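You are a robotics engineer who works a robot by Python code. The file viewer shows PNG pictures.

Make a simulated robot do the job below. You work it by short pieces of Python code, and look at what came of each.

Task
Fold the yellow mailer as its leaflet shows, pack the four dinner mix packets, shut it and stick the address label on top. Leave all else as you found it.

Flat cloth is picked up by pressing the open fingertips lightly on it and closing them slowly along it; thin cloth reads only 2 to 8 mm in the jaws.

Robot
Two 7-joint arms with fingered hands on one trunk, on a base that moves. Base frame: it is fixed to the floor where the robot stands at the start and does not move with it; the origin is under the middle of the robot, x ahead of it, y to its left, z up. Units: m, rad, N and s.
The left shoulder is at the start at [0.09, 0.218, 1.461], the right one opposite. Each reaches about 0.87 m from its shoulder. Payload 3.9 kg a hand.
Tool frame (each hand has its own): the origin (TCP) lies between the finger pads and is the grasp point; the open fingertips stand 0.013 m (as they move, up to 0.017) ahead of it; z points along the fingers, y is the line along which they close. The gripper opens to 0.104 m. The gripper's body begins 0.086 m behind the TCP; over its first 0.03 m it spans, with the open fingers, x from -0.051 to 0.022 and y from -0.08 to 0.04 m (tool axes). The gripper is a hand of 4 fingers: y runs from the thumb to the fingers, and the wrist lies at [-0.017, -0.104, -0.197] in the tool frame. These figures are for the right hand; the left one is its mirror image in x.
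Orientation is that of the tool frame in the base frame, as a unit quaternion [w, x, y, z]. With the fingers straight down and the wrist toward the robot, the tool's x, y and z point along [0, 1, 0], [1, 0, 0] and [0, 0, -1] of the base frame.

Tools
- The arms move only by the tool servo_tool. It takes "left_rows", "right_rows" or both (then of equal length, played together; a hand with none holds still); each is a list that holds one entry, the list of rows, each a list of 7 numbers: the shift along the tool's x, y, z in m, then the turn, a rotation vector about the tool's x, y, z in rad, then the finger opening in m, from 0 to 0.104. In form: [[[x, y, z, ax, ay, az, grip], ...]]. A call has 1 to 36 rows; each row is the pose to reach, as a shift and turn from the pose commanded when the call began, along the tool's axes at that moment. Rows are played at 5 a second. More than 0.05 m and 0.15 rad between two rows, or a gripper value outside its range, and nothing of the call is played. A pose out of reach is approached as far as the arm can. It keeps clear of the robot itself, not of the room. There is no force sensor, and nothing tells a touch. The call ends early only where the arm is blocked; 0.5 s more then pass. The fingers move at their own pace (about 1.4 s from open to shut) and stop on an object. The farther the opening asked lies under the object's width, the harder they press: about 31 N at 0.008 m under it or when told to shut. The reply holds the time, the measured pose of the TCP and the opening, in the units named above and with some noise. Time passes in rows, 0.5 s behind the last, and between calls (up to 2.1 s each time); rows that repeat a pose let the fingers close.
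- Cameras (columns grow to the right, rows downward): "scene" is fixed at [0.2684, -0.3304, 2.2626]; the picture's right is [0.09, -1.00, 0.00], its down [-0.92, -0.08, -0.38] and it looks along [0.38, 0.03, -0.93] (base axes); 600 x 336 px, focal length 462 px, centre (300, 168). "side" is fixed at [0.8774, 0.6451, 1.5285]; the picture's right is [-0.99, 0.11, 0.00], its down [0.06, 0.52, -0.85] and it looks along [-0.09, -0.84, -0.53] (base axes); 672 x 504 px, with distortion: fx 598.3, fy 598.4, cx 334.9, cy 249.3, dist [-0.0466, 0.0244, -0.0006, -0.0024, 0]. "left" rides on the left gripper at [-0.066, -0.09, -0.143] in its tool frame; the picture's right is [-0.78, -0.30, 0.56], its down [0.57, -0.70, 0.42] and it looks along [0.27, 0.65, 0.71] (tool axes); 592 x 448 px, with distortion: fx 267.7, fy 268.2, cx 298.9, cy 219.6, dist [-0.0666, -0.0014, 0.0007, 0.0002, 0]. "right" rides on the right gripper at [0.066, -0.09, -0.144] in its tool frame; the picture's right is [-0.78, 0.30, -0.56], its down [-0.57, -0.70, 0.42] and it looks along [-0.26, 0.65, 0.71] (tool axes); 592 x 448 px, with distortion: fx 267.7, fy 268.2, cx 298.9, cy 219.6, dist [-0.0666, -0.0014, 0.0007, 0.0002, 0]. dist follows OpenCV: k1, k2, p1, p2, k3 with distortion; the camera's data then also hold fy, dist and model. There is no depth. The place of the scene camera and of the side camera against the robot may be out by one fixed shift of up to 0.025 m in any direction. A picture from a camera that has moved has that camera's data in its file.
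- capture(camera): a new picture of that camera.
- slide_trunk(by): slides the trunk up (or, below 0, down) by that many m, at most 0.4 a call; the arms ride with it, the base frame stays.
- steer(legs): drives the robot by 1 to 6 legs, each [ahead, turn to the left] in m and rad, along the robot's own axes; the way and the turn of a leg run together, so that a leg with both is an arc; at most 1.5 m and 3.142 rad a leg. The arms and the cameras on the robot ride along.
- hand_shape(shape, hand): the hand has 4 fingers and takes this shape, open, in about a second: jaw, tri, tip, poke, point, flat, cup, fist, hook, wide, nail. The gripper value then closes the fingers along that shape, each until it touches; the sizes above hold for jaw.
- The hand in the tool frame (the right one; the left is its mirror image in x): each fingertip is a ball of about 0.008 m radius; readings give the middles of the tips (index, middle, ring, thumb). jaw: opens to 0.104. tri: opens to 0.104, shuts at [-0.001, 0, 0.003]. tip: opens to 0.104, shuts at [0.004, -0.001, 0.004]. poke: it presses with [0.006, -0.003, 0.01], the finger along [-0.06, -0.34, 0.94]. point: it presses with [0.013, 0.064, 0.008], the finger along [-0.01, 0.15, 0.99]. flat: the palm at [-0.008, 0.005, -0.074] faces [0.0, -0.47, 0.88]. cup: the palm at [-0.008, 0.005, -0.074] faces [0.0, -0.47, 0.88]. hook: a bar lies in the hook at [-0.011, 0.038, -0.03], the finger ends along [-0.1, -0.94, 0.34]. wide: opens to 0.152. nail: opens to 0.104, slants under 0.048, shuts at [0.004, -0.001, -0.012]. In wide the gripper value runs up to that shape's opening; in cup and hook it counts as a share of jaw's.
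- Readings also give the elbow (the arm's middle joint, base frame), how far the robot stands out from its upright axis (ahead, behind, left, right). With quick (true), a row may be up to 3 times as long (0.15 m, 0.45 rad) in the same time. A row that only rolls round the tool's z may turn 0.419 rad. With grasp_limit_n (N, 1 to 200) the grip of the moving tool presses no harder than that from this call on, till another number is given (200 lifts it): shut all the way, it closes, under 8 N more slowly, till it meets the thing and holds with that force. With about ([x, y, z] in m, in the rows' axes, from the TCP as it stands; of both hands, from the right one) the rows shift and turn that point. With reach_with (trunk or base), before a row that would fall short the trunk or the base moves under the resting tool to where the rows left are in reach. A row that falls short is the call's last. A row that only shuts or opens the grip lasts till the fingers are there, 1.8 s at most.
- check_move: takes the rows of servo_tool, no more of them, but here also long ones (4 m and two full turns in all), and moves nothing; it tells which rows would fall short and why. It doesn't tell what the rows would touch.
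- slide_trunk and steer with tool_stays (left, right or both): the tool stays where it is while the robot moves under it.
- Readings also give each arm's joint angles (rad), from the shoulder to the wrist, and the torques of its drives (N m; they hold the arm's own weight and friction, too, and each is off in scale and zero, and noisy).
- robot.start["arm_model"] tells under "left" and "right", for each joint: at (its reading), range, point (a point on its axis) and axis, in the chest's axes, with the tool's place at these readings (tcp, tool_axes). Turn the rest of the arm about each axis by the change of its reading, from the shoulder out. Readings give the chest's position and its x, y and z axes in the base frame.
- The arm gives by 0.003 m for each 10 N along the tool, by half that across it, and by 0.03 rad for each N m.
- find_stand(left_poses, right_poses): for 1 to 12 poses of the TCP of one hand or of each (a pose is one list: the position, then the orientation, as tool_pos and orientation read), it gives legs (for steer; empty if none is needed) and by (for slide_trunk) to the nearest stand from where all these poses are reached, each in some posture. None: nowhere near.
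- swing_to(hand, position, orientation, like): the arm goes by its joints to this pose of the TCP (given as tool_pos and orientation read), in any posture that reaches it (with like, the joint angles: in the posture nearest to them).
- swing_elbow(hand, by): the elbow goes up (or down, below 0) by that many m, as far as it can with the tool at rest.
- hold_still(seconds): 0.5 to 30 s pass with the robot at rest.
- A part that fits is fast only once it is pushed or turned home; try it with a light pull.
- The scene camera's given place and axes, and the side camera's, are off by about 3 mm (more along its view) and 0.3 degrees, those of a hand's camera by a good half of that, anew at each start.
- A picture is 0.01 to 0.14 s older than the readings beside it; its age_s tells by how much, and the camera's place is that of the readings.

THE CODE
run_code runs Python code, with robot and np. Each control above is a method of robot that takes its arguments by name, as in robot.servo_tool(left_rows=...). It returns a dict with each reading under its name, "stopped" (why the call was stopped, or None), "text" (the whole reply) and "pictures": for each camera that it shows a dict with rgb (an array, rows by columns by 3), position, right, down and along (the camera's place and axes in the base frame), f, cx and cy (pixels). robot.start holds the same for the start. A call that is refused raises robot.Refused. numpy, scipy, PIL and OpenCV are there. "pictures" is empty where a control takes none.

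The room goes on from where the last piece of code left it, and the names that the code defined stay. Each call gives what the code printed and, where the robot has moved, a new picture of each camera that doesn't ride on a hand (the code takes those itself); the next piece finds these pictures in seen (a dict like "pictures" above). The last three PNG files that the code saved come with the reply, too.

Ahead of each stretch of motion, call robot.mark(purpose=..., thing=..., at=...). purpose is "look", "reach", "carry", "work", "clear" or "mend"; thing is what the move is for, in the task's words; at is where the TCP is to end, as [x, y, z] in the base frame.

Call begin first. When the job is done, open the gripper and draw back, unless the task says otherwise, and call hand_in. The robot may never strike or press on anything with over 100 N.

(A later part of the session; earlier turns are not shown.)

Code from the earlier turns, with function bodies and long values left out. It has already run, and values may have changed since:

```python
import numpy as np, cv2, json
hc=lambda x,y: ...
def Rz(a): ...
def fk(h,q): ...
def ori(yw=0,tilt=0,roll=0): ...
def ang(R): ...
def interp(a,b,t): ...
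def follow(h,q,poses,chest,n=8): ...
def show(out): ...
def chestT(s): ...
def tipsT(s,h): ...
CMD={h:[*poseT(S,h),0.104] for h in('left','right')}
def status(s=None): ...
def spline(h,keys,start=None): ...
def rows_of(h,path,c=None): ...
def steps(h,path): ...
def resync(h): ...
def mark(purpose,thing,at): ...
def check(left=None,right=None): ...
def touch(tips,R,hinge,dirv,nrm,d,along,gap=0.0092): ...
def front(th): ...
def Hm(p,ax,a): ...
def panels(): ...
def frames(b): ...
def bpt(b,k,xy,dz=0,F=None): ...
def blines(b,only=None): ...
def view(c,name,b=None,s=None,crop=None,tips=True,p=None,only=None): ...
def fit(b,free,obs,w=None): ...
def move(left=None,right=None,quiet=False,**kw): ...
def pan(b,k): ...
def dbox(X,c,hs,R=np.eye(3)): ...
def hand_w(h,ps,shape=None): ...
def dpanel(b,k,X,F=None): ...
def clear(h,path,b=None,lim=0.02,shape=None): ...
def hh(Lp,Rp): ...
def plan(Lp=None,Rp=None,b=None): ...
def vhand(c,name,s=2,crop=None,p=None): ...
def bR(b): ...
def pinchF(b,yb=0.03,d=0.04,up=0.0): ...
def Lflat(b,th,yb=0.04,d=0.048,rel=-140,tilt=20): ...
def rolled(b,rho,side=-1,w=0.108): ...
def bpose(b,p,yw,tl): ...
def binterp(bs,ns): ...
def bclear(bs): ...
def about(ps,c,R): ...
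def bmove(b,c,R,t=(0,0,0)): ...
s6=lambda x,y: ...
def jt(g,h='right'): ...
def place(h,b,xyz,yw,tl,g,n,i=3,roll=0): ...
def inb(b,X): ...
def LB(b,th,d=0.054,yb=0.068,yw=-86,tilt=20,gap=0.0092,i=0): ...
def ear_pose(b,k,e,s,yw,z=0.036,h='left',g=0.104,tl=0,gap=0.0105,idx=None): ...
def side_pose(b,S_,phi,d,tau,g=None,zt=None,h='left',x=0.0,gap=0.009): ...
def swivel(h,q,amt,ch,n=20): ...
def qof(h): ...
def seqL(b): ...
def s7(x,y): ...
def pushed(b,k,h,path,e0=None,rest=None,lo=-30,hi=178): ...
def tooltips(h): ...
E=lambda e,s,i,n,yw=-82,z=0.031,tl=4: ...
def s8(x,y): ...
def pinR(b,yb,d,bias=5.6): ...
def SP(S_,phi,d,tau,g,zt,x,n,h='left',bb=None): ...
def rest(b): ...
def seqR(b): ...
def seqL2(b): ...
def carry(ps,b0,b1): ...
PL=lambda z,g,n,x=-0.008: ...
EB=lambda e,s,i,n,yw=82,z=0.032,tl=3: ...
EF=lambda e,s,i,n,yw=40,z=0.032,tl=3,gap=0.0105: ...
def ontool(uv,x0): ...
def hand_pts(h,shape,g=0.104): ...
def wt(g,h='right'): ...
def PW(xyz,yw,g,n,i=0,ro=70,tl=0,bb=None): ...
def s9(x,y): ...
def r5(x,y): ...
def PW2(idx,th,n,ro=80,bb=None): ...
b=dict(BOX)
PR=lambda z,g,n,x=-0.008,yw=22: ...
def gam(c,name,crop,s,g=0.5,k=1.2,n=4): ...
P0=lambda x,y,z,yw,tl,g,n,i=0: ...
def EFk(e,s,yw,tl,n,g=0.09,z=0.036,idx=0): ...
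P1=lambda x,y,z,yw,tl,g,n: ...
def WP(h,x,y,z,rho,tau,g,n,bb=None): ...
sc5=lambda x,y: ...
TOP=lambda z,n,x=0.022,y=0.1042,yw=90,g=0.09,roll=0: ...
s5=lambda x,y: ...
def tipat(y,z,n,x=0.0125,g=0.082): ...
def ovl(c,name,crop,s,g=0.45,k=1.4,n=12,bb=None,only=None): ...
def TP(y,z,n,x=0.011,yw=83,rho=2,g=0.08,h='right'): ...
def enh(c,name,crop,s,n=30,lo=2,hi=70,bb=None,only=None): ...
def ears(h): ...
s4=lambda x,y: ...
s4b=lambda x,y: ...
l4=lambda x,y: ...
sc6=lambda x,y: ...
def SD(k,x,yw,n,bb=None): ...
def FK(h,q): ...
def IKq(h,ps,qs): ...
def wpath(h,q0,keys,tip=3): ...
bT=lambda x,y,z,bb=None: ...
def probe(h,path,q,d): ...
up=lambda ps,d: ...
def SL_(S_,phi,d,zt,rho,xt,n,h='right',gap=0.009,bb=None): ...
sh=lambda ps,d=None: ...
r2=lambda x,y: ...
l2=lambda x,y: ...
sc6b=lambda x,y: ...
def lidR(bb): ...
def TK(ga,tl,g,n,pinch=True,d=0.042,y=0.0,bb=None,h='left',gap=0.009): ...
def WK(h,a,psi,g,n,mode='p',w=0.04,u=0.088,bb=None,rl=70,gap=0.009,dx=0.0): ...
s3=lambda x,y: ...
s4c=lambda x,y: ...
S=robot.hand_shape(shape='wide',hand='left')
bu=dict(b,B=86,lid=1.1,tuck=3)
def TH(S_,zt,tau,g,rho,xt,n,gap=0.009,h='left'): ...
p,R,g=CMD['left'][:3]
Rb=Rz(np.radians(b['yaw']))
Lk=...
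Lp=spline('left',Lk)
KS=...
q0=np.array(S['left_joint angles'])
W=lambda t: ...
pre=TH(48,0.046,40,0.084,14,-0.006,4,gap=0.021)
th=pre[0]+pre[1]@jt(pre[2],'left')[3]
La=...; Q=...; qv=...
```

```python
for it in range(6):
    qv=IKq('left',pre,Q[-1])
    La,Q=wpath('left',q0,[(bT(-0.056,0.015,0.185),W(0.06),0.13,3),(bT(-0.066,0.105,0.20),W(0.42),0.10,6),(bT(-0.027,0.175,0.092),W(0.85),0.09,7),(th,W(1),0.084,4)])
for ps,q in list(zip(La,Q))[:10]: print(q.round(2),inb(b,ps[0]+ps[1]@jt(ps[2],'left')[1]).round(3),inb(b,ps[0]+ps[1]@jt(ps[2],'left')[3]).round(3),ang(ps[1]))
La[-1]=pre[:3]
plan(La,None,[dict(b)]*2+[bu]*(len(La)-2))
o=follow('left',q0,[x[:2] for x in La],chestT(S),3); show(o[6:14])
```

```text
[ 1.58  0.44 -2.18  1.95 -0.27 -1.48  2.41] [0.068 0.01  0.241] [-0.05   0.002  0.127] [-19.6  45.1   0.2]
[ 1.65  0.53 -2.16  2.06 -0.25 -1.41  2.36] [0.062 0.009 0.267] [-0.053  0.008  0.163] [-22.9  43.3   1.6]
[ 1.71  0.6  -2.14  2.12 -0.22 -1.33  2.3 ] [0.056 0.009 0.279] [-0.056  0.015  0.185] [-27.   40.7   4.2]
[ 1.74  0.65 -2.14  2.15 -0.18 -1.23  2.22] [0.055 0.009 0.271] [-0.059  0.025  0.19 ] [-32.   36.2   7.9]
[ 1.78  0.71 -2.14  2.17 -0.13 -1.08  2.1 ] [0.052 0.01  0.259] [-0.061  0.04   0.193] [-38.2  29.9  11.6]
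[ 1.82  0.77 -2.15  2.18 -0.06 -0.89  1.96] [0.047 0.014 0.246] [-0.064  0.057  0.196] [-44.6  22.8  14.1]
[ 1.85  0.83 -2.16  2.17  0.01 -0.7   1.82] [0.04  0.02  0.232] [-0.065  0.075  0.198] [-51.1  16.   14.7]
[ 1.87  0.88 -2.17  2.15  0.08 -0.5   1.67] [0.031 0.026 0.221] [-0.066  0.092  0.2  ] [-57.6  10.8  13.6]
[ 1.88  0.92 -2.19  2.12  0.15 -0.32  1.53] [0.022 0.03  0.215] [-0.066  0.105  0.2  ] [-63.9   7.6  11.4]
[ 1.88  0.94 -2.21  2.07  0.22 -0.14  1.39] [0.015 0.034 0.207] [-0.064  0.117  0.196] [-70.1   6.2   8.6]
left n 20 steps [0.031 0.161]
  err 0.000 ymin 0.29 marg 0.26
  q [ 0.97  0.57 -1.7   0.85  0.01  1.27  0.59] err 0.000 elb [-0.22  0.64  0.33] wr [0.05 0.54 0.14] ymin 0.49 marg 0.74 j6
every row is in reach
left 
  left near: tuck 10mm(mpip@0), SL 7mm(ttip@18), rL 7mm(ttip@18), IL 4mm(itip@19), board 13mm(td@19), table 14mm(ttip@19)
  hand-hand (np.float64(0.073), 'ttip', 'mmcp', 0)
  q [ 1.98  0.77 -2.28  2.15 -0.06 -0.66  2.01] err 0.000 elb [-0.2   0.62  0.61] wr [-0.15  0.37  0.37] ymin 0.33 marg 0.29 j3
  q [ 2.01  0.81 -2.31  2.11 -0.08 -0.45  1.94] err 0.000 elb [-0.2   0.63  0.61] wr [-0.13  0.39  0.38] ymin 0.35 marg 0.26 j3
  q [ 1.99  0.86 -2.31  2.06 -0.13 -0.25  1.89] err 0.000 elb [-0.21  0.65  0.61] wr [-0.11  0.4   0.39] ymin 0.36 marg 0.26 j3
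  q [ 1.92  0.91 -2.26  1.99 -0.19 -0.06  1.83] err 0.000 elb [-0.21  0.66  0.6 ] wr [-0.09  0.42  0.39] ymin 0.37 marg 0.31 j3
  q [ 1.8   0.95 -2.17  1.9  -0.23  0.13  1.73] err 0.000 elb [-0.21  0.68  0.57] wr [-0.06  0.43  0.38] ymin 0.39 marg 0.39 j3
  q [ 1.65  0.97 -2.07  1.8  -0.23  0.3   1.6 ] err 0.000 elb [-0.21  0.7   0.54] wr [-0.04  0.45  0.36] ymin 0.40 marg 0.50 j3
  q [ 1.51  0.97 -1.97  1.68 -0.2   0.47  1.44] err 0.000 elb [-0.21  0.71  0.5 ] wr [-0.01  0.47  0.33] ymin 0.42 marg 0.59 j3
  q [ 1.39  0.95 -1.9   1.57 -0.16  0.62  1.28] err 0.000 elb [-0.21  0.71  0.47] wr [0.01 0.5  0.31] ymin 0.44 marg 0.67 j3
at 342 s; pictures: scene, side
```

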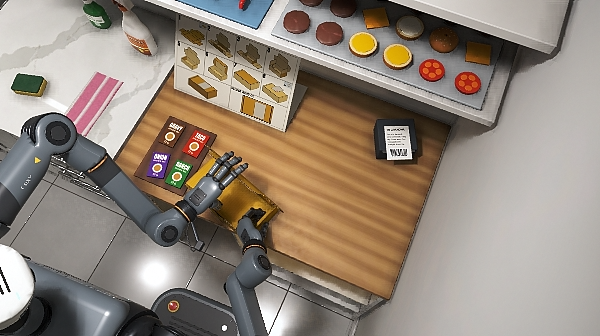

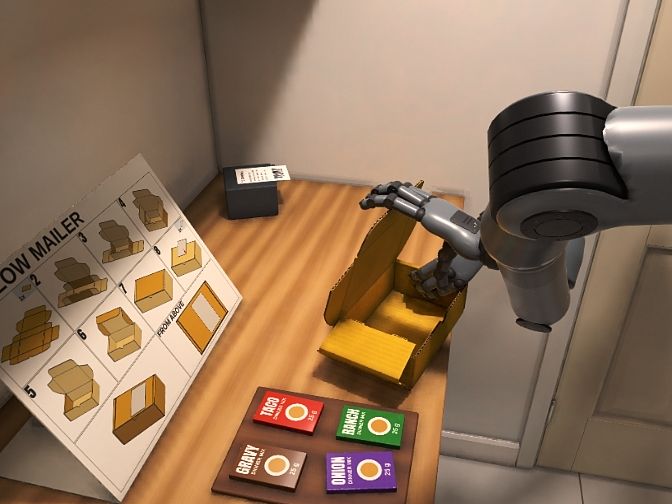

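```python
def retime(h,path,f,start=None):
    """the same path, f times as many rows"""
    st=start or CMD[h]; P=[tuple(st[:3])]+[tuple(x[:3]) for x in path]; n=int(np.ceil(len(path)*f)); out=[]
    for t in np.linspace(0,len(path),n+1)[1:]:
        i=min(int(t),len(path)-1); a=t-i; p,R=interp(P[i][:2],P[i+1][:2],a); out.append((p,R,P[i][2]+a*(P[i+1][2]-P[i][2])))
    return out
Lp=retime('left',La,1.1); print(steps('left',Lp))
mark('mend','mailer left side wall',Lp[-1][0])
r=move(Lp,None,grasp_limit_n=28)
b.update(B=86,lid=1.1,tuck=3)
ovl('side','o1.png',(300,150,520,400),4,g=0.7,k=1.2,n=4)
ovl('left','o2.png',(0,0,592,448),2,g=0.5,k=1.3,n=4)
ovl('scene','o3.png',(180,130,330,280),6,g=0.7,k=1.1,n=4)
```

```text
(np.float64(0.0269455174506541), 0.14544741547815634)
TEXT ['stopped in row 22 (left hand): the arm was blocked; the commanded pose is now the measured one']
t 347.2 stopped stopped in row 22 (left hand): the arm was blocked; the commanded pose is now the measured one chest [-0.525  0.317  0.46 ]
left wide [0.0083 0.351  0.0911] [-113.    39.4   13.2] w 0.0915 dev [13.6 10.1 36.8] [1.  3.7 3.4] elb [-0.22  0.67  0.35] q [1.023, 0.681, -1.676, 0.995, 0.019, 1.201, 0.71]
   tips [[-0.0235, 0.3084, 0.1284], [0.0038, 0.3103, 0.1215], [0.0255, 0.3054, 0.1292], [0.0199, 0.3772, 0.0611]]
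right wide [-0.0527  0.1238  0.0306] [ 74.6  -0.9 -45.8] w 0.0063 dev [ 2.7 -1.3  0.3] [-0.1  0.2  0.1] elb [-0.49 -0.12  0.27] q [-0.269, 0.927, -0.628, 2.087, -0.065, -0.375, -0.358]
   tips [[-0.053, 0.1344, 0.023], [-0.0403, 0.1314, 0.0364], [-0.0302, 0.128, 0.052], [-0.0545, 0.1138, 0.0297]]
at 347 s; pictures: scene, side, o1.png, o2.png, o3.png
```

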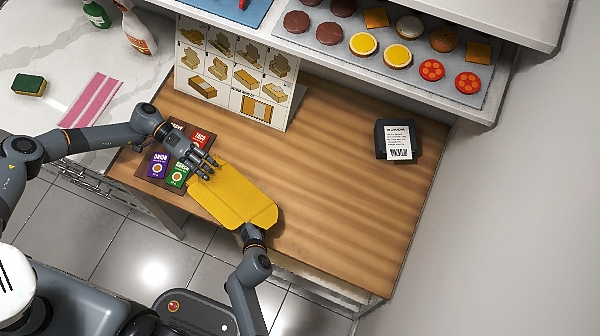

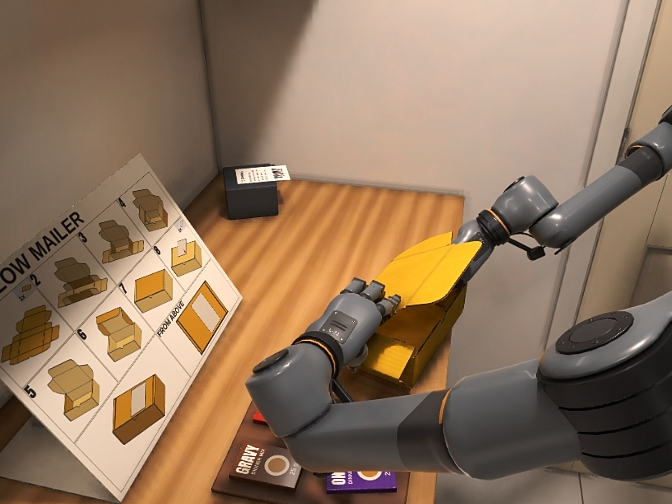

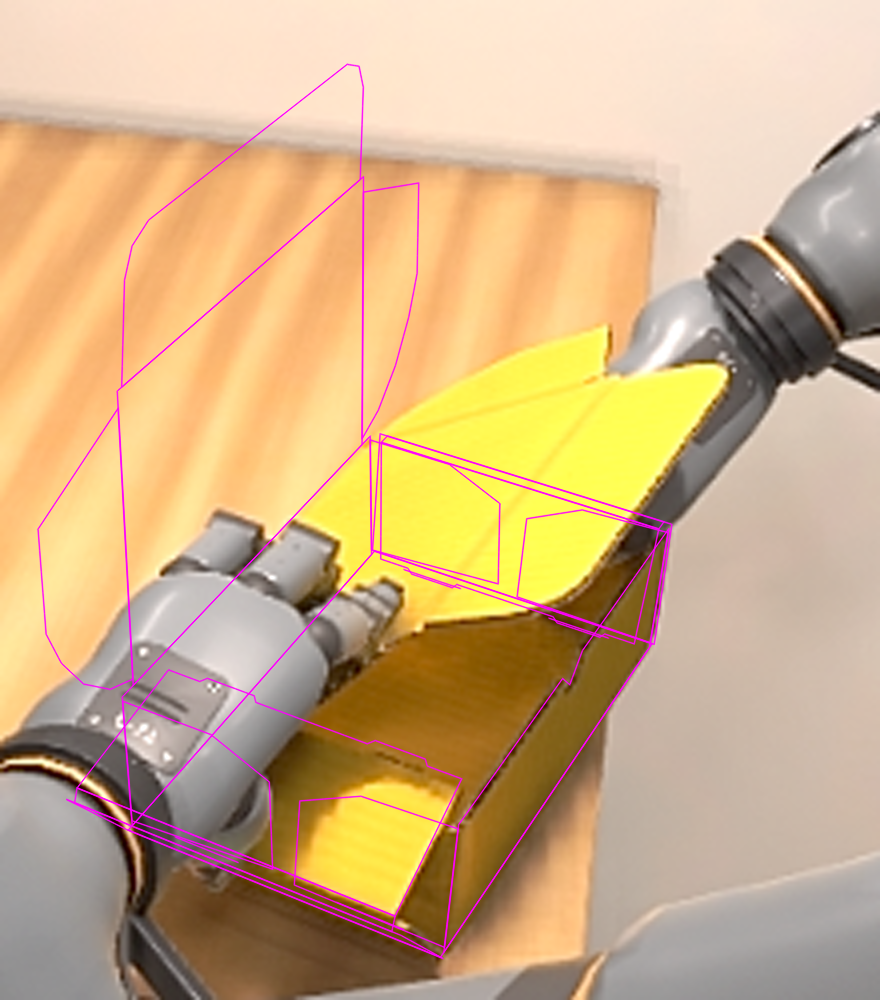

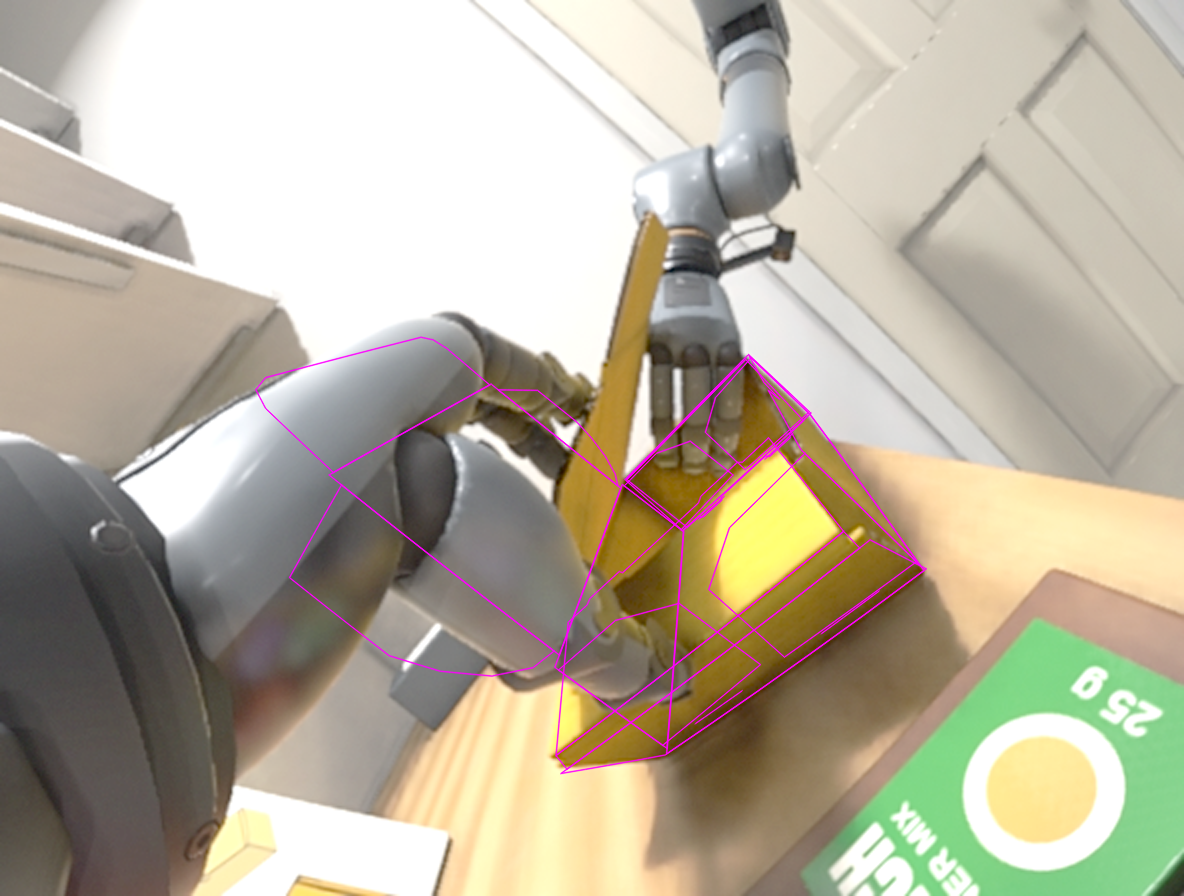

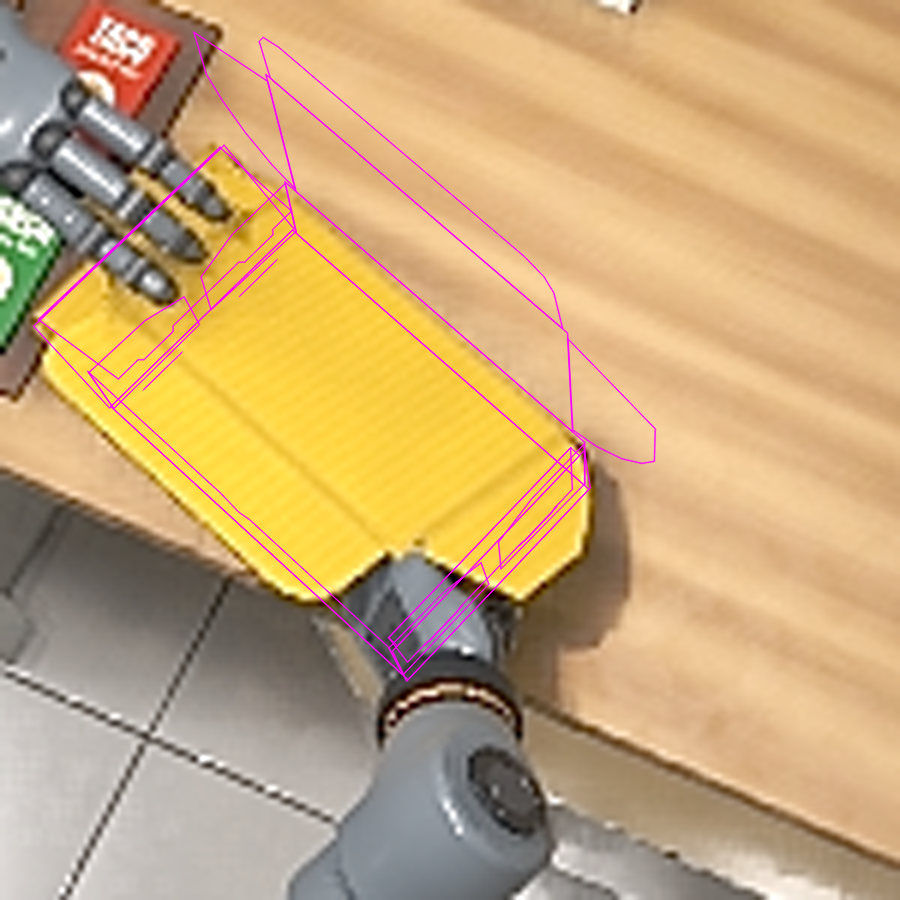

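```python
resync('left'); CMD['left'][2]=0.092
print([inb(b,t).round(4).tolist() for t in tipsT(S,'left')])
p,R,g=CMD['left'][:3]; Rb=Rz(np.radians(b['yaw']))
R2=WP('left',0,0,0,14,44,0,1)[1]
Lp=spline('left',[(p+Rb@np.array([-0.004,0.025,0.022]),R,0.1,2),(p+Rb@np.array([-0.012,0.07,0.018]),R2,0.1,3)])
plan(Lp,None,dict(b,B=90,lid=58,tuck=10))
print([inb(b,Lp[-1][0]+Lp[-1][1]@t).round(4).tolist() for t in jt(0.1,'left')])
```

```text
[[-0.0213, 0.0805, 0.1284], [0.0041, 0.0907, 0.1215], [0.0262, 0.0928, 0.1292], [-0.0013, 0.1593, 0.0611]]
left n 5 steps [0.019 0.058]
  err 0.000 ymin 0.51 marg 0.50
  q [ 1.02  0.69 -1.69  0.79  0.04  1.51  0.62] err 0.000 elb [-0.22  0.67  0.35] wr [0.08 0.62 0.18] ymin 0.57 marg 0.50 j6
every row is in reach
left 
  left near: lid 3mm(itip@0), tuck 13mm(itip@0), wL 3mm(itip@0)
  hand-hand (np.float64(0.147), 'itip', 'rpip', 0)
[[-0.0368, 0.1563, 0.1425], [-0.0146, 0.1563, 0.1481], [0.0078, 0.1591, 0.1566], [-0.0063, 0.2418, 0.0693]]
at 347 s; pictures: scene, side
```

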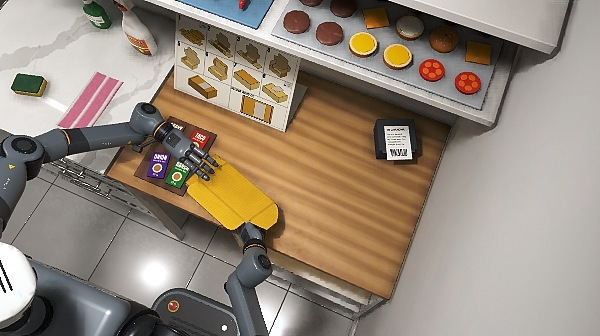

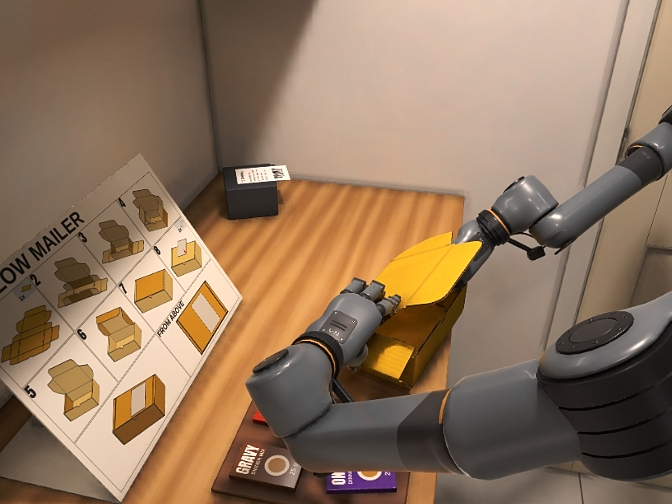

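```python
R2=WP('left',0,0,0,14,40,0,1)[1]; e=(bT(-0.012,0.168,0.125)-R2@jt(0.07,'left')[1],R2,0.07,3)
Lp=spline('left',[(p+Rb@np.array([-0.004,0.028,0.018]),R,0.088,2),e])
plan(Lp,None,dict(b,B=90,lid=58,tuck=10))
mark('mend','mailer lid',Lp[-1][0])
r=move(Lp,None)
gam('side','o1.png',(300,150,520,400),4,g=0.7,k=1.2,n=1)
gam('left','o2.png',(0,0,592,448),2,g=0.5,k=1.3,n=4)
gam('scene','o3.png',(180,130,330,280),6,g=0.7,k=1.1,n=4)
```

```text
left n 5 steps [0.02  0.043]
  err 0.000 ymin 0.51 marg 0.58
  q [ 1.02  0.72 -1.7   0.84  0.01  1.43  0.62] err 0.000 elb [-0.22  0.68  0.36] wr [0.08 0.62 0.18] ymin 0.57 marg 0.58 j6
every row is in reach
left 
  left near: lid -0mm(itip@0), tuck 14mm(itip@0), wL -0mm(itip@0)
  hand-hand (np.float64(0.149), 'itip', 'rpip', 0)
t 348.8 stopped None chest [-0.528  0.318  0.46 ]
left wide [0.0173 0.4239 0.0961] [-120.2   38.    19.1] w 0.067 dev [-1.6 -0.1 -2.4] [ 0.1 -1.  -0.1] elb [-0.22  0.68  0.35] q [1.014, 0.714, -1.686, 0.834, -0.009, 1.426, 0.611]
   tips [[-0.0098, 0.3956, 0.1163], [0.0102, 0.3895, 0.1212], [0.0308, 0.3835, 0.1303], [0.0327, 0.4502, 0.068]]
right wide [-0.0569  0.1241  0.0314] [ 74.6  -0.9 -45.8] w 0.0063 dev [-1.5 -0.9  1.1] [-0.1  0.2  0.1] elb [-0.49 -0.12  0.27] q [-0.271, 0.925, -0.628, 2.082, -0.065, -0.374, -0.358]
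   tips [[-0.0573, 0.1348, 0.0238], [-0.0446, 0.1317, 0.0372], [-0.0345, 0.1273, 0.0528], [-0.0587, 0.1141, 0.0305]]
at 349 s; pictures: scene, side, o1.png, o2.png, o3.png
```

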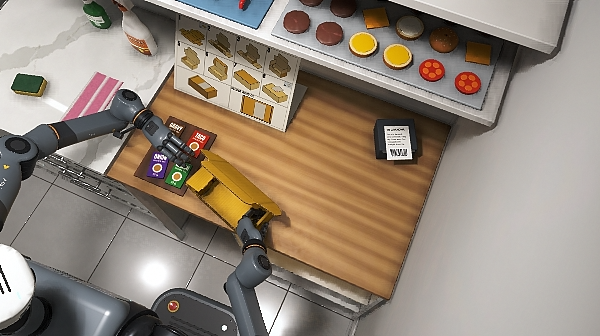

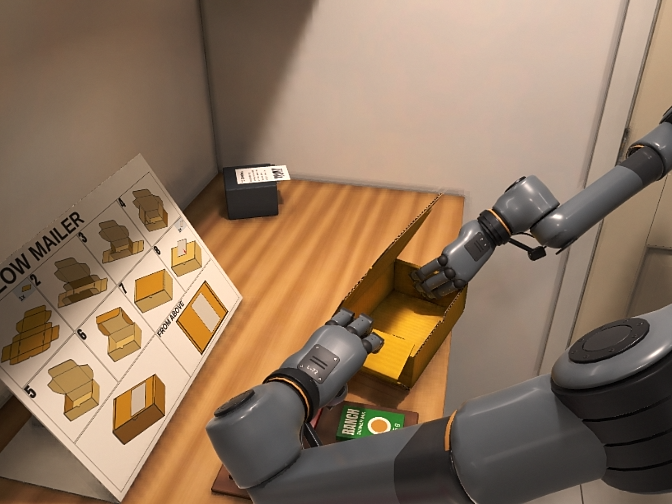

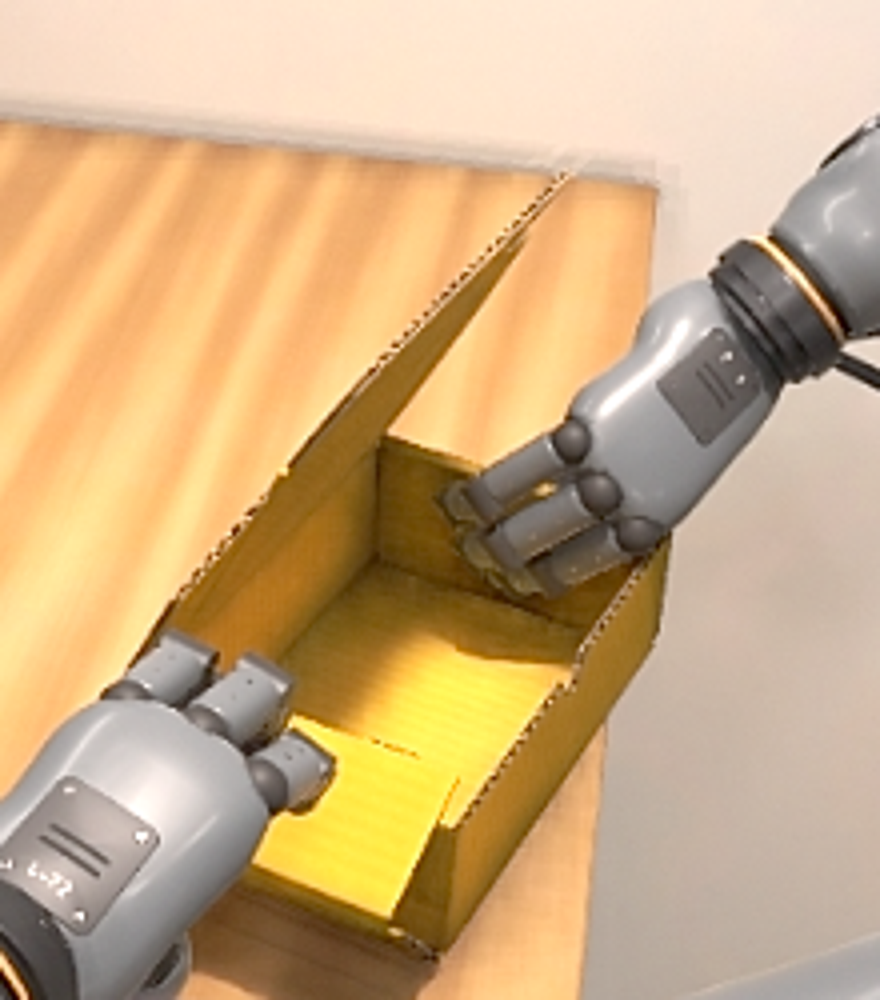

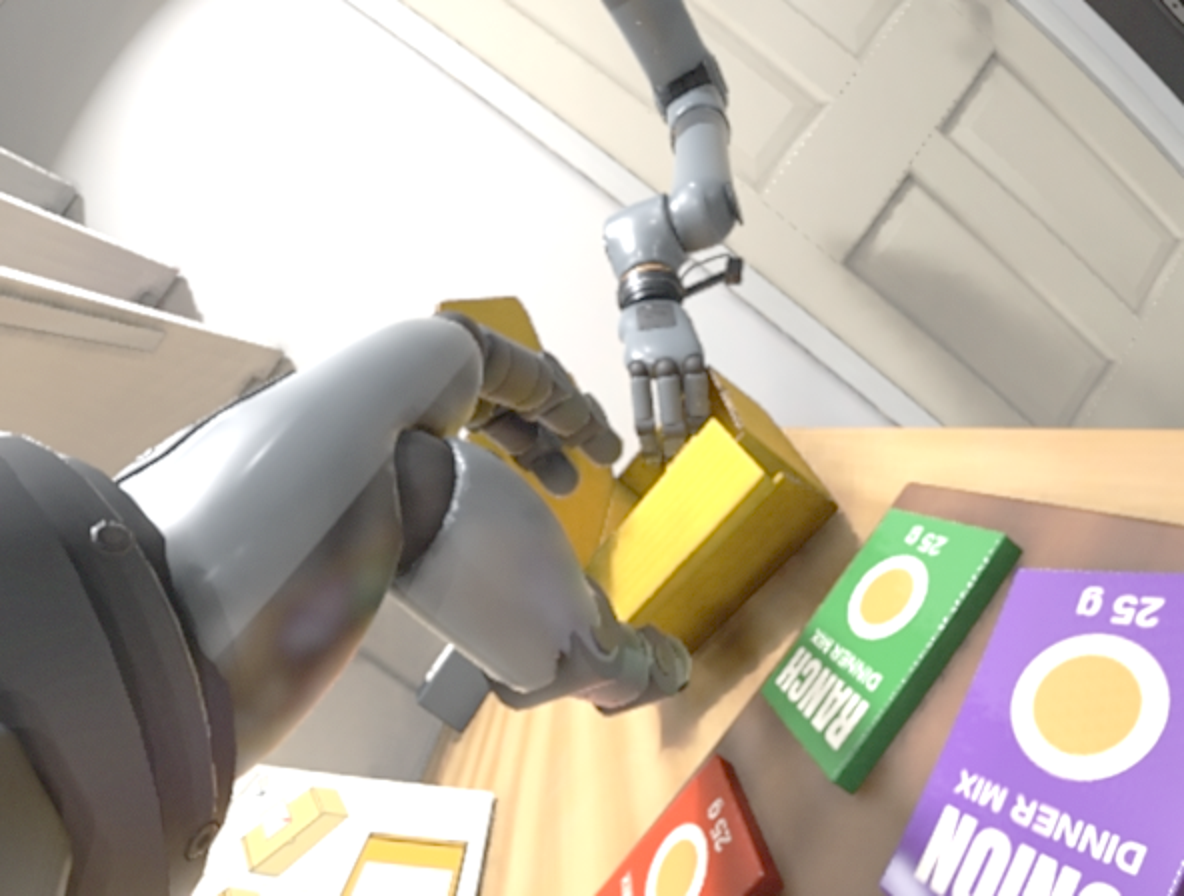

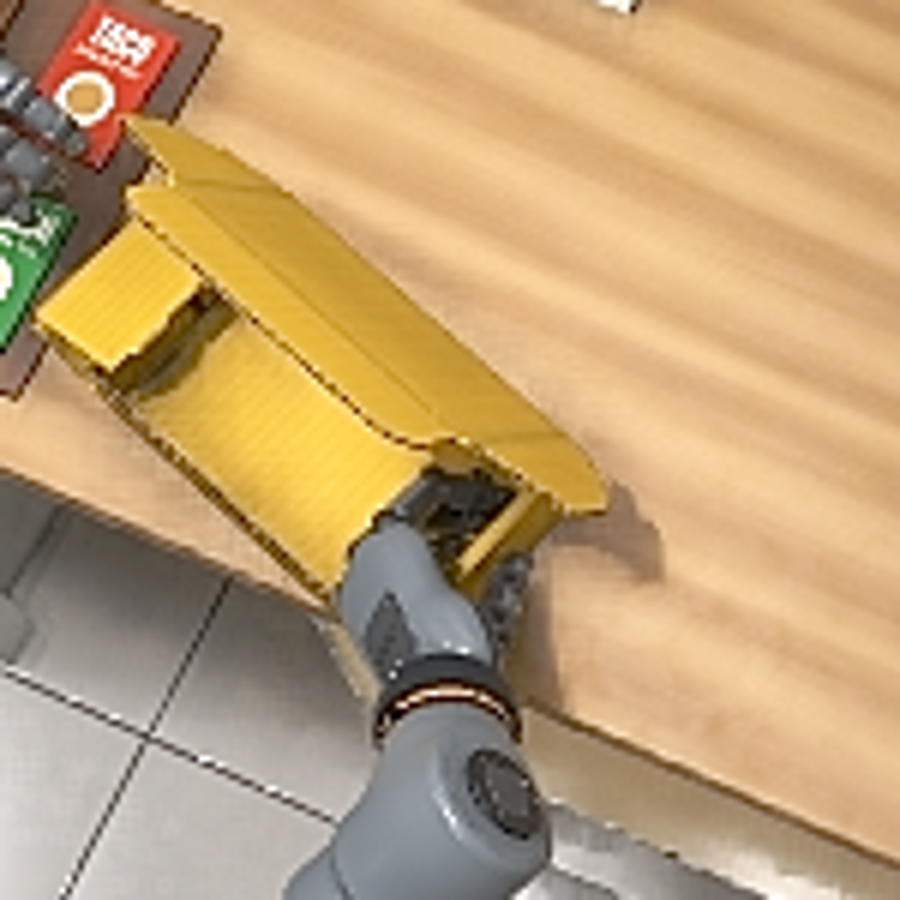

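```python
b.update(lid=25,tuck=12,B=90)
obs=[('side','SL',(-0.0675,0.171),s4c(395,932)),('side','IL',(-0.0605,0.2385),s4c(458,776)),('side','SL',(-0.0675,0.108),s4c(438,957)),('side','lid',(0.258,0.097),s4c(280,473)),('side','F',(-0.129,0.105),s4c(453,828)),('side','tuck',(0.316,-0.076),s4c(570,174)),('side','IR',(0.0605,-0.2385),s4c(380,562)),('side','B',(0.129,-0.105),s4c(378,437)),
('scene','wL',(0.232,0.151),sc6b(120,120)),('scene','wR',(0.232,-0.151),sc6b(563,516)),('scene','lid',(0.258,-0.097),sc6b(462,440)),('scene','lid',(0.258,0.097),sc6b(168,184)),('scene','SL',(-0.0675,0.171),sc6b(32,320)),
('left','SL',(-0.0675,0.108),hc(837,508)),('left','SL',(-0.0675,0.171),hc(780,476)),('left','IL',(-0.0605,0.2385),hc(715,418)),('left','F',(-0.129,-0.105),hc(710,367))]
fit(b,['x','y','yaw','B','F','lid','tuck','SL','IL','wL','wR'],obs)
ovl('side','o1.png',(300,150,520,400),4,g=0.7,k=1.2,n=4)
ovl('left','o2.png',(0,0,592,448),2,g=0.5,k=1.3,n=4)
bu=dict(b)
KS=[(TH(48,0.046,42,0.08,24,-0.004,3,gap=0.02),dict(bu)),(TH(50,0.04,39,0.072,24,-0.004,2),dict(bu,SL=50)),(TH(70,0.037,32,0.064,25,-0.003,3),dict(bu,SL=70))]+[SL_(*a,n,h='left',bb=bu)[:2] for a,n in [((90,120,0.048,0.033,27,-0.001),3),((91.5,146,0.049,0.030,33,0.003),3),((91,163,0.049,0.0285,40,0.007),3),((90,179,0.0405,0.0295,46,0.011),4)]]
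for k in KS: print(round(k[0][2],4),ang(k[0][1]),[inb(b,k[0][0]+k[0][1]@t).round(4).tolist() for t in jt(k[0][2],'left')]); clear('left',[k[0][:3]],k[1],lim=0.02)
```

```text
{'x': -0.0271, 'y': 0.2266, 'yaw': -18.4, 'B': 89.7, 'F': 89.2, 'lid': 26.0, 'tuck': 5.9, 'SL': 49.5, 'IL': 55.7, 'wL': 2.9, 'wR': 1.5} res [0.4 0.3 0.7 0.7 0.4 0.5 0.5 0.5 1.1 1.2 0.7 1.  0.3 1.3 0.2 0.8 0.8]
0.08 [-128.5   37.7   30.9] [[-0.0393, 0.0806, 0.0754], [-0.0193, 0.0806, 0.0842], [0.0004, 0.0833, 0.0962], [-0.004, 0.1536, 0.0228]]
  left near: table 15mm(ttip@0), board 11mm(td@0), eFL 19mm(itip@0), SL 12mm(ttip@0), rL 13mm(td@0), IL -4mm(itip@0)
0.072 [-126.7   35.1   29.8] [[-0.0353, 0.0707, 0.0715], [-0.0157, 0.0707, 0.0802], [0.0035, 0.0732, 0.0922], [-0.004, 0.1406, 0.0269]]
  left near: table 19mm(ttip@0), SL -0mm(ttip@0), rL 2mm(td@0), IL 5mm(itip@0)
0.064 [-123.2   28.7   28.8] [[-0.0292, 0.0601, 0.0661], [-0.0101, 0.0601, 0.075], [0.0084, 0.0622, 0.0875], [-0.003, 0.1291, 0.0337]]
  left near: eFL 15mm(ttip@0), eBL 16mm(ttip@0), SL -0mm(ttip@0), rL 9mm(td@0), IL -3mm(itip@0)
0.0487 [-119.4   20.5   29. ] [[-0.02, 0.0567, 0.0518], [-0.0019, 0.0567, 0.061], [0.0154, 0.0583, 0.074], [-0.001, 0.117, 0.035]]
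  left near: eFL 3mm(ttip@0), eBL 4mm(ttip@0), SL -0mm(ttip@0), rL 18mm(td@0), IL -0mm(itip@0)
0.0336 [-111.4    4.5   33.1] [[-0.0059, 0.0667, 0.0301], [0.0106, 0.0667, 0.0408], [0.0257, 0.067, 0.0553], [0.003, 0.1162, 0.0322]]
  left near: base 19mm(itip@0), F 19mm(ip@0), eFL 4mm(ttip@0), eBL 2mm(ttip@0), SL -0mm(ttip@0), rL 17mm(td@0), IL -0mm(itip@0)
0.0221 [-104.3   -4.9   40.2] [[0.0044, 0.0788, 0.0212], [0.019, 0.0788, 0.0334], [0.0319, 0.0784, 0.0493], [0.007, 0.1165, 0.0307]]
  left near: table 13mm(itip@0), base 10mm(itip@0), F 10mm(imcp@0), eFL 7mm(ttip@0), eBL 2mm(ttip@0), SL -0mm(ttip@0), rL 10mm(tp@0), IL -0mm(itip@0)
0.0088 [-106.9   -1.5   46. ] [[0.0073, 0.0923, 0.0247], [0.0201, 0.0923, 0.038], [0.0308, 0.0921, 0.0547], [0.011, 0.117, 0.0315]]
  left near: table 17mm(itip@0), base 13mm(itip@0), F 5mm(imcp@0), eFL 8mm(itip@0), eBL 3mm(ttip@0), SL -0mm(ttip@0), rL 5mm(rtip@0), IL -0mm(itip@0)
at 349 s; pictures: o1.png, o2.png
```

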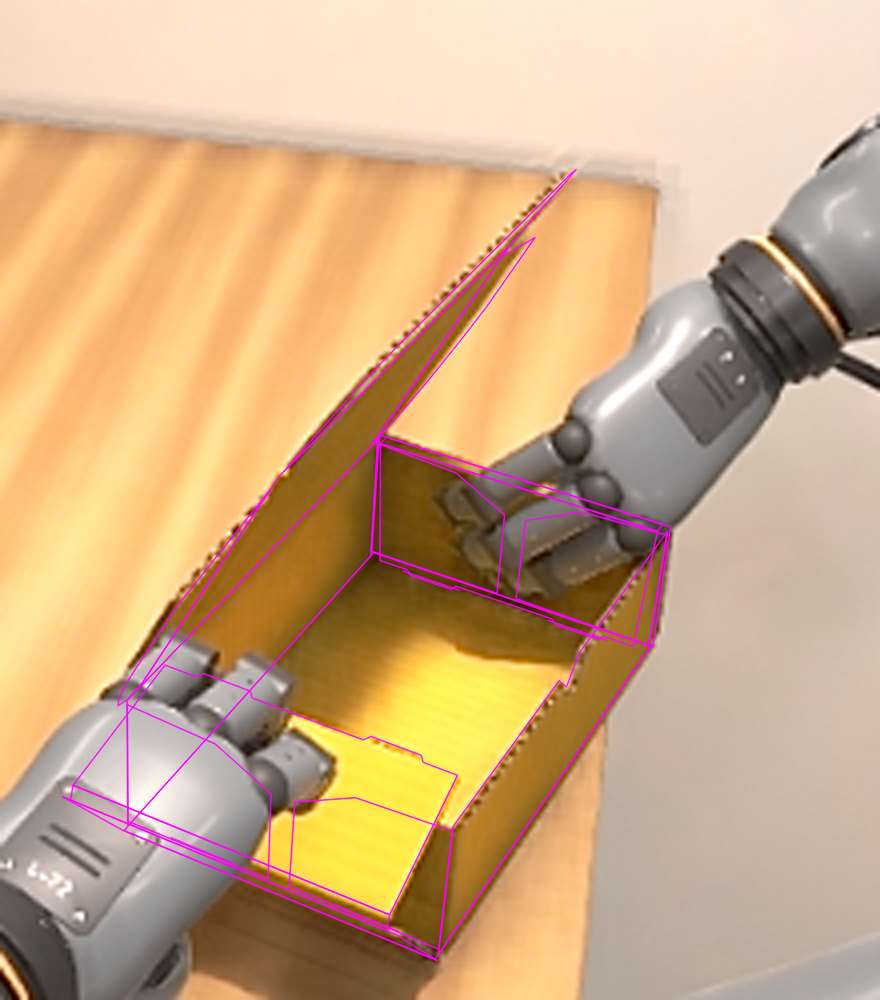

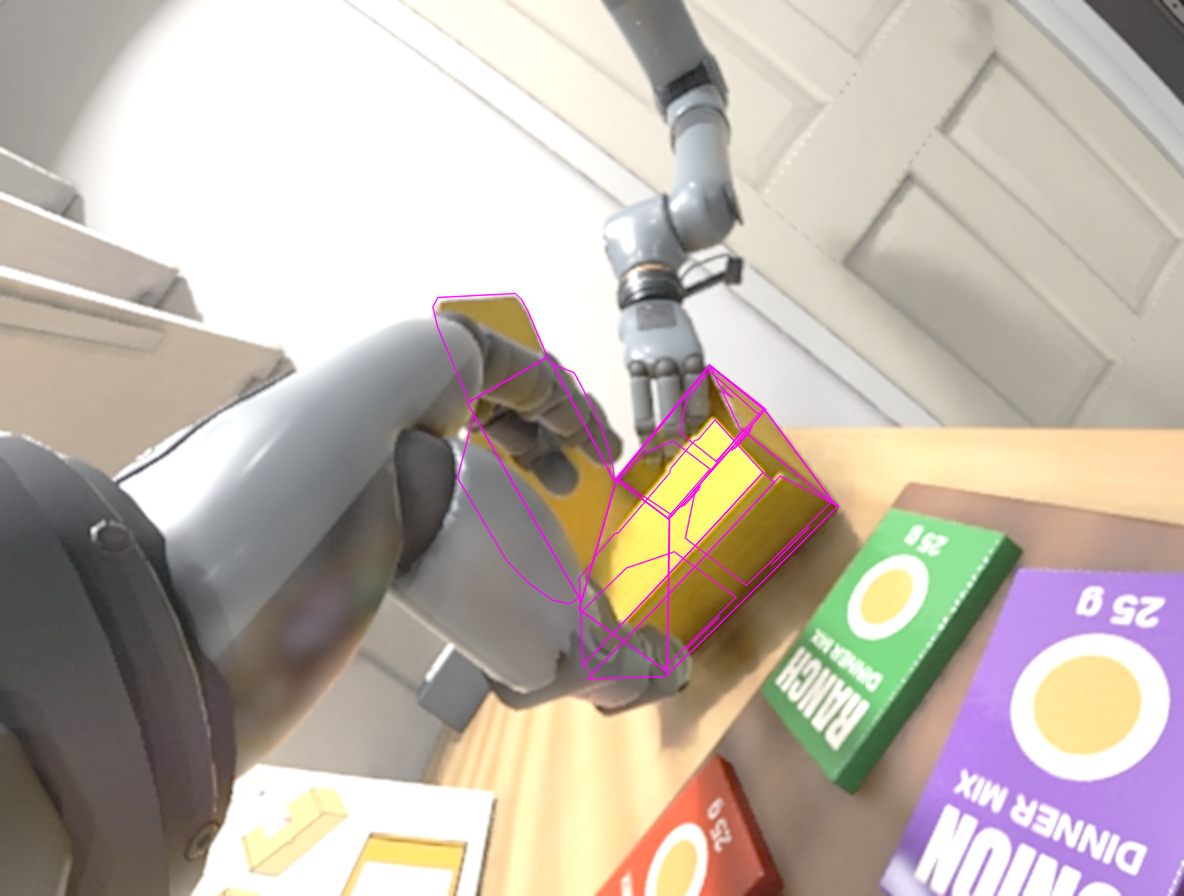

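```python
KS[0]=(TH(48,0.046,47,0.088,24,-0.004,3,gap=0.02),dict(bu)); KS[1]=(TH(50,0.04,44,0.08,24,-0.004,2),dict(bu,SL=50)); KS[2]=(TH(70,0.037,37,0.07,25,-0.003,3),dict(bu,SL=70))
Rv=WP('left',0,0,0,22,44,0,1)[1]; via=(bT(-0.008,0.198,0.036)-Rv@jt(0.08,'left')[3],Rv,0.08,3)
KS2=[(via,dict(bu))]+KS
Lp=spline('left',[k[0] for k in KS2]); bs=binterp([bu]+[k[1] for k in KS2],[k[0][3] for k in KS2])
plan(Lp,None,bs)
o=follow('left',np.array(S['left_joint angles']),[x[:2] for x in Lp],chestT(S),3); show(o[::3])
```

```text
left n 24 steps [0.02  0.117]
  err 0.000 ymin 0.40 marg 0.56
  q [ 0.88  0.81 -1.58  1.56 -0.54  0.04  0.54] err 0.000 elb [-0.25  0.71  0.34] wr [-0.08  0.46  0.18] ymin 0.42 marg 0.95 j4
every row is in reach
left 
  left near: wL 18mm(rtip@0), board 5mm(ttip@3), eFL 3mm(ttip@14), IL -3mm(itip@14), table 13mm(itip@19), SL -2mm(ttip@8), rL 2mm(td@7), eBL 2mm(ttip@17), base 10mm(itip@19), F 5mm(imcp@23)
  hand-hand (np.float64(0.088), 'rpip', 'rpip', 17)
  q [ 1.    0.68 -1.68  0.8   0.    1.44  0.59] err 0.000 elb [-0.22  0.67  0.35] wr [0.08 0.62 0.17] ymin 0.56 marg 0.57 j6
  q [ 0.93  0.57 -1.66  0.74  0.02  1.45  0.42] err 0.000 elb [-0.23  0.65  0.32] wr [0.06 0.58 0.13] ymin 0.53 marg 0.56 j6
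  q [ 0.92  0.54 -1.65  0.8   0.02  1.37  0.4 ] err 0.000 elb [-0.23  0.64  0.31] wr [0.05 0.54 0.12] ymin 0.49 marg 0.64 j6
  q [ 0.94  0.62 -1.63  0.99 -0.04  1.16  0.43] err 0.000 elb [-0.23  0.66  0.33] wr [0.04 0.53 0.14] ymin 0.47 marg 0.85 j6
  q [ 0.97  0.71 -1.64  1.21 -0.13  0.85  0.49] err 0.000 elb [-0.23  0.68  0.34] wr [0.01 0.5  0.17] ymin 0.45 marg 0.93 j3
  q [ 1.04  0.78 -1.71  1.44 -0.28  0.41  0.59] err 0.000 elb [-0.22  0.7   0.37] wr [-0.03  0.47  0.2 ] ymin 0.42 marg 0.86 j3
  q [ 1.13  0.78 -1.84  1.58 -0.38 -0.01  0.69] err 0.000 elb [-0.21  0.69  0.39] wr [-0.07  0.44  0.2 ] ymin 0.40 marg 0.73 j3
  q [ 1.    0.81 -1.71  1.58 -0.48 -0.03  0.61] err 0.000 elb [-0.23  0.7   0.36] wr [-0.08  0.45  0.19] ymin 0.40 marg 0.85 j3
at 349 s; pictures: scene, side
```

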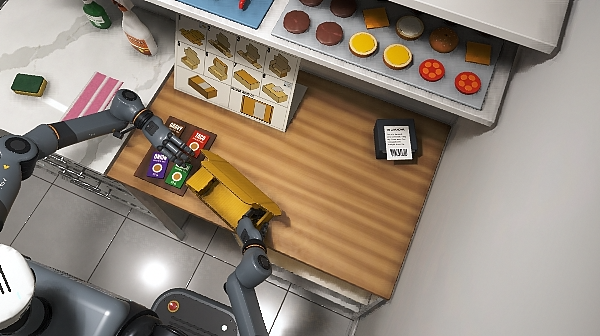

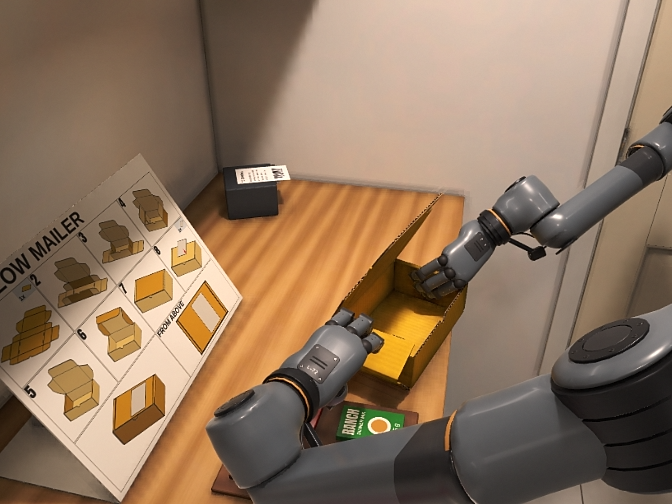

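```python
via=(bT(-0.008,0.192,0.043)-Rv@jt(0.082,'left')[3],Rv,0.082,3); KS2[0]=(via,dict(bu))
Lp=spline('left',[k[0] for k in KS2[:5]]); clear('left',Lp,binterp([bu]+[k[1] for k in KS2[:5]],[k[0][3] for k in KS2[:5]]))
mark('mend','mailer left side wall',Lp[-1][0])
r=move(Lp,None)
b.update(SL=90,rL=60,IL=60)
print([inb(b,t).round(4).tolist() for t in tipsT(S,'left')])
ovl('side','o1.png',(300,150,520,400),4,g=0.7,k=1.2,n=4)
ovl('left','o2.png',(150,30,480,400),3,g=0.5,k=1.3,n=4)
ovl('scene','o3.png',(180,130,330,280),6,g=0.7,k=1.1,n=4)
```

```text
left near: wL 16mm(rtip@0), board 9mm(ttip@3), IL -0mm(itip@13), table 15mm(ttip@5), SL -2mm(ttip@8), rL 2mm(td@7), eFL 3mm(ttip@13), eBL 4mm(ttip@13)
t 352.1 stopped None chest [-0.529  0.319  0.46 ]
left wide [-0.0044  0.3181  0.0453] [-119.2   19.3   29.9] w 0.0511 dev [ 2.1  5.6 -2.7] [ 0.7 -1.3  0.5] elb [-0.23  0.69  0.35] q [0.99, 0.749, -1.662, 1.299, -0.162, 0.691, 0.485]
   tips [[-0.0268, 0.2901, 0.048], [-0.0102, 0.2853, 0.06], [0.0066, 0.2776, 0.0719], [0.0129, 0.3453, 0.0314]]
right wide [-0.0573  0.1213  0.0313] [ 74.3  -1.4 -46. ] w 0.0057 dev [-1.9 -3.7  1. ] [-0.5  0.1 -0.3] elb [-0.49 -0.12  0.28] q [-0.276, 0.923, -0.625, 2.08, -0.068, -0.374, -0.358]
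   tips [[-0.0583, 0.1301, 0.0231], [-0.0452, 0.1276, 0.0362], [-0.0361, 0.124, 0.0535], [-0.0588, 0.1099, 0.0303]]
[[-0.0198, 0.0603, 0.048], [-0.0025, 0.0611, 0.06], [0.0159, 0.0591, 0.0719], [0.0005, 0.1253, 0.0314]]
at 353 s; pictures: scene, side, o1.png, o2.png, o3.png
```

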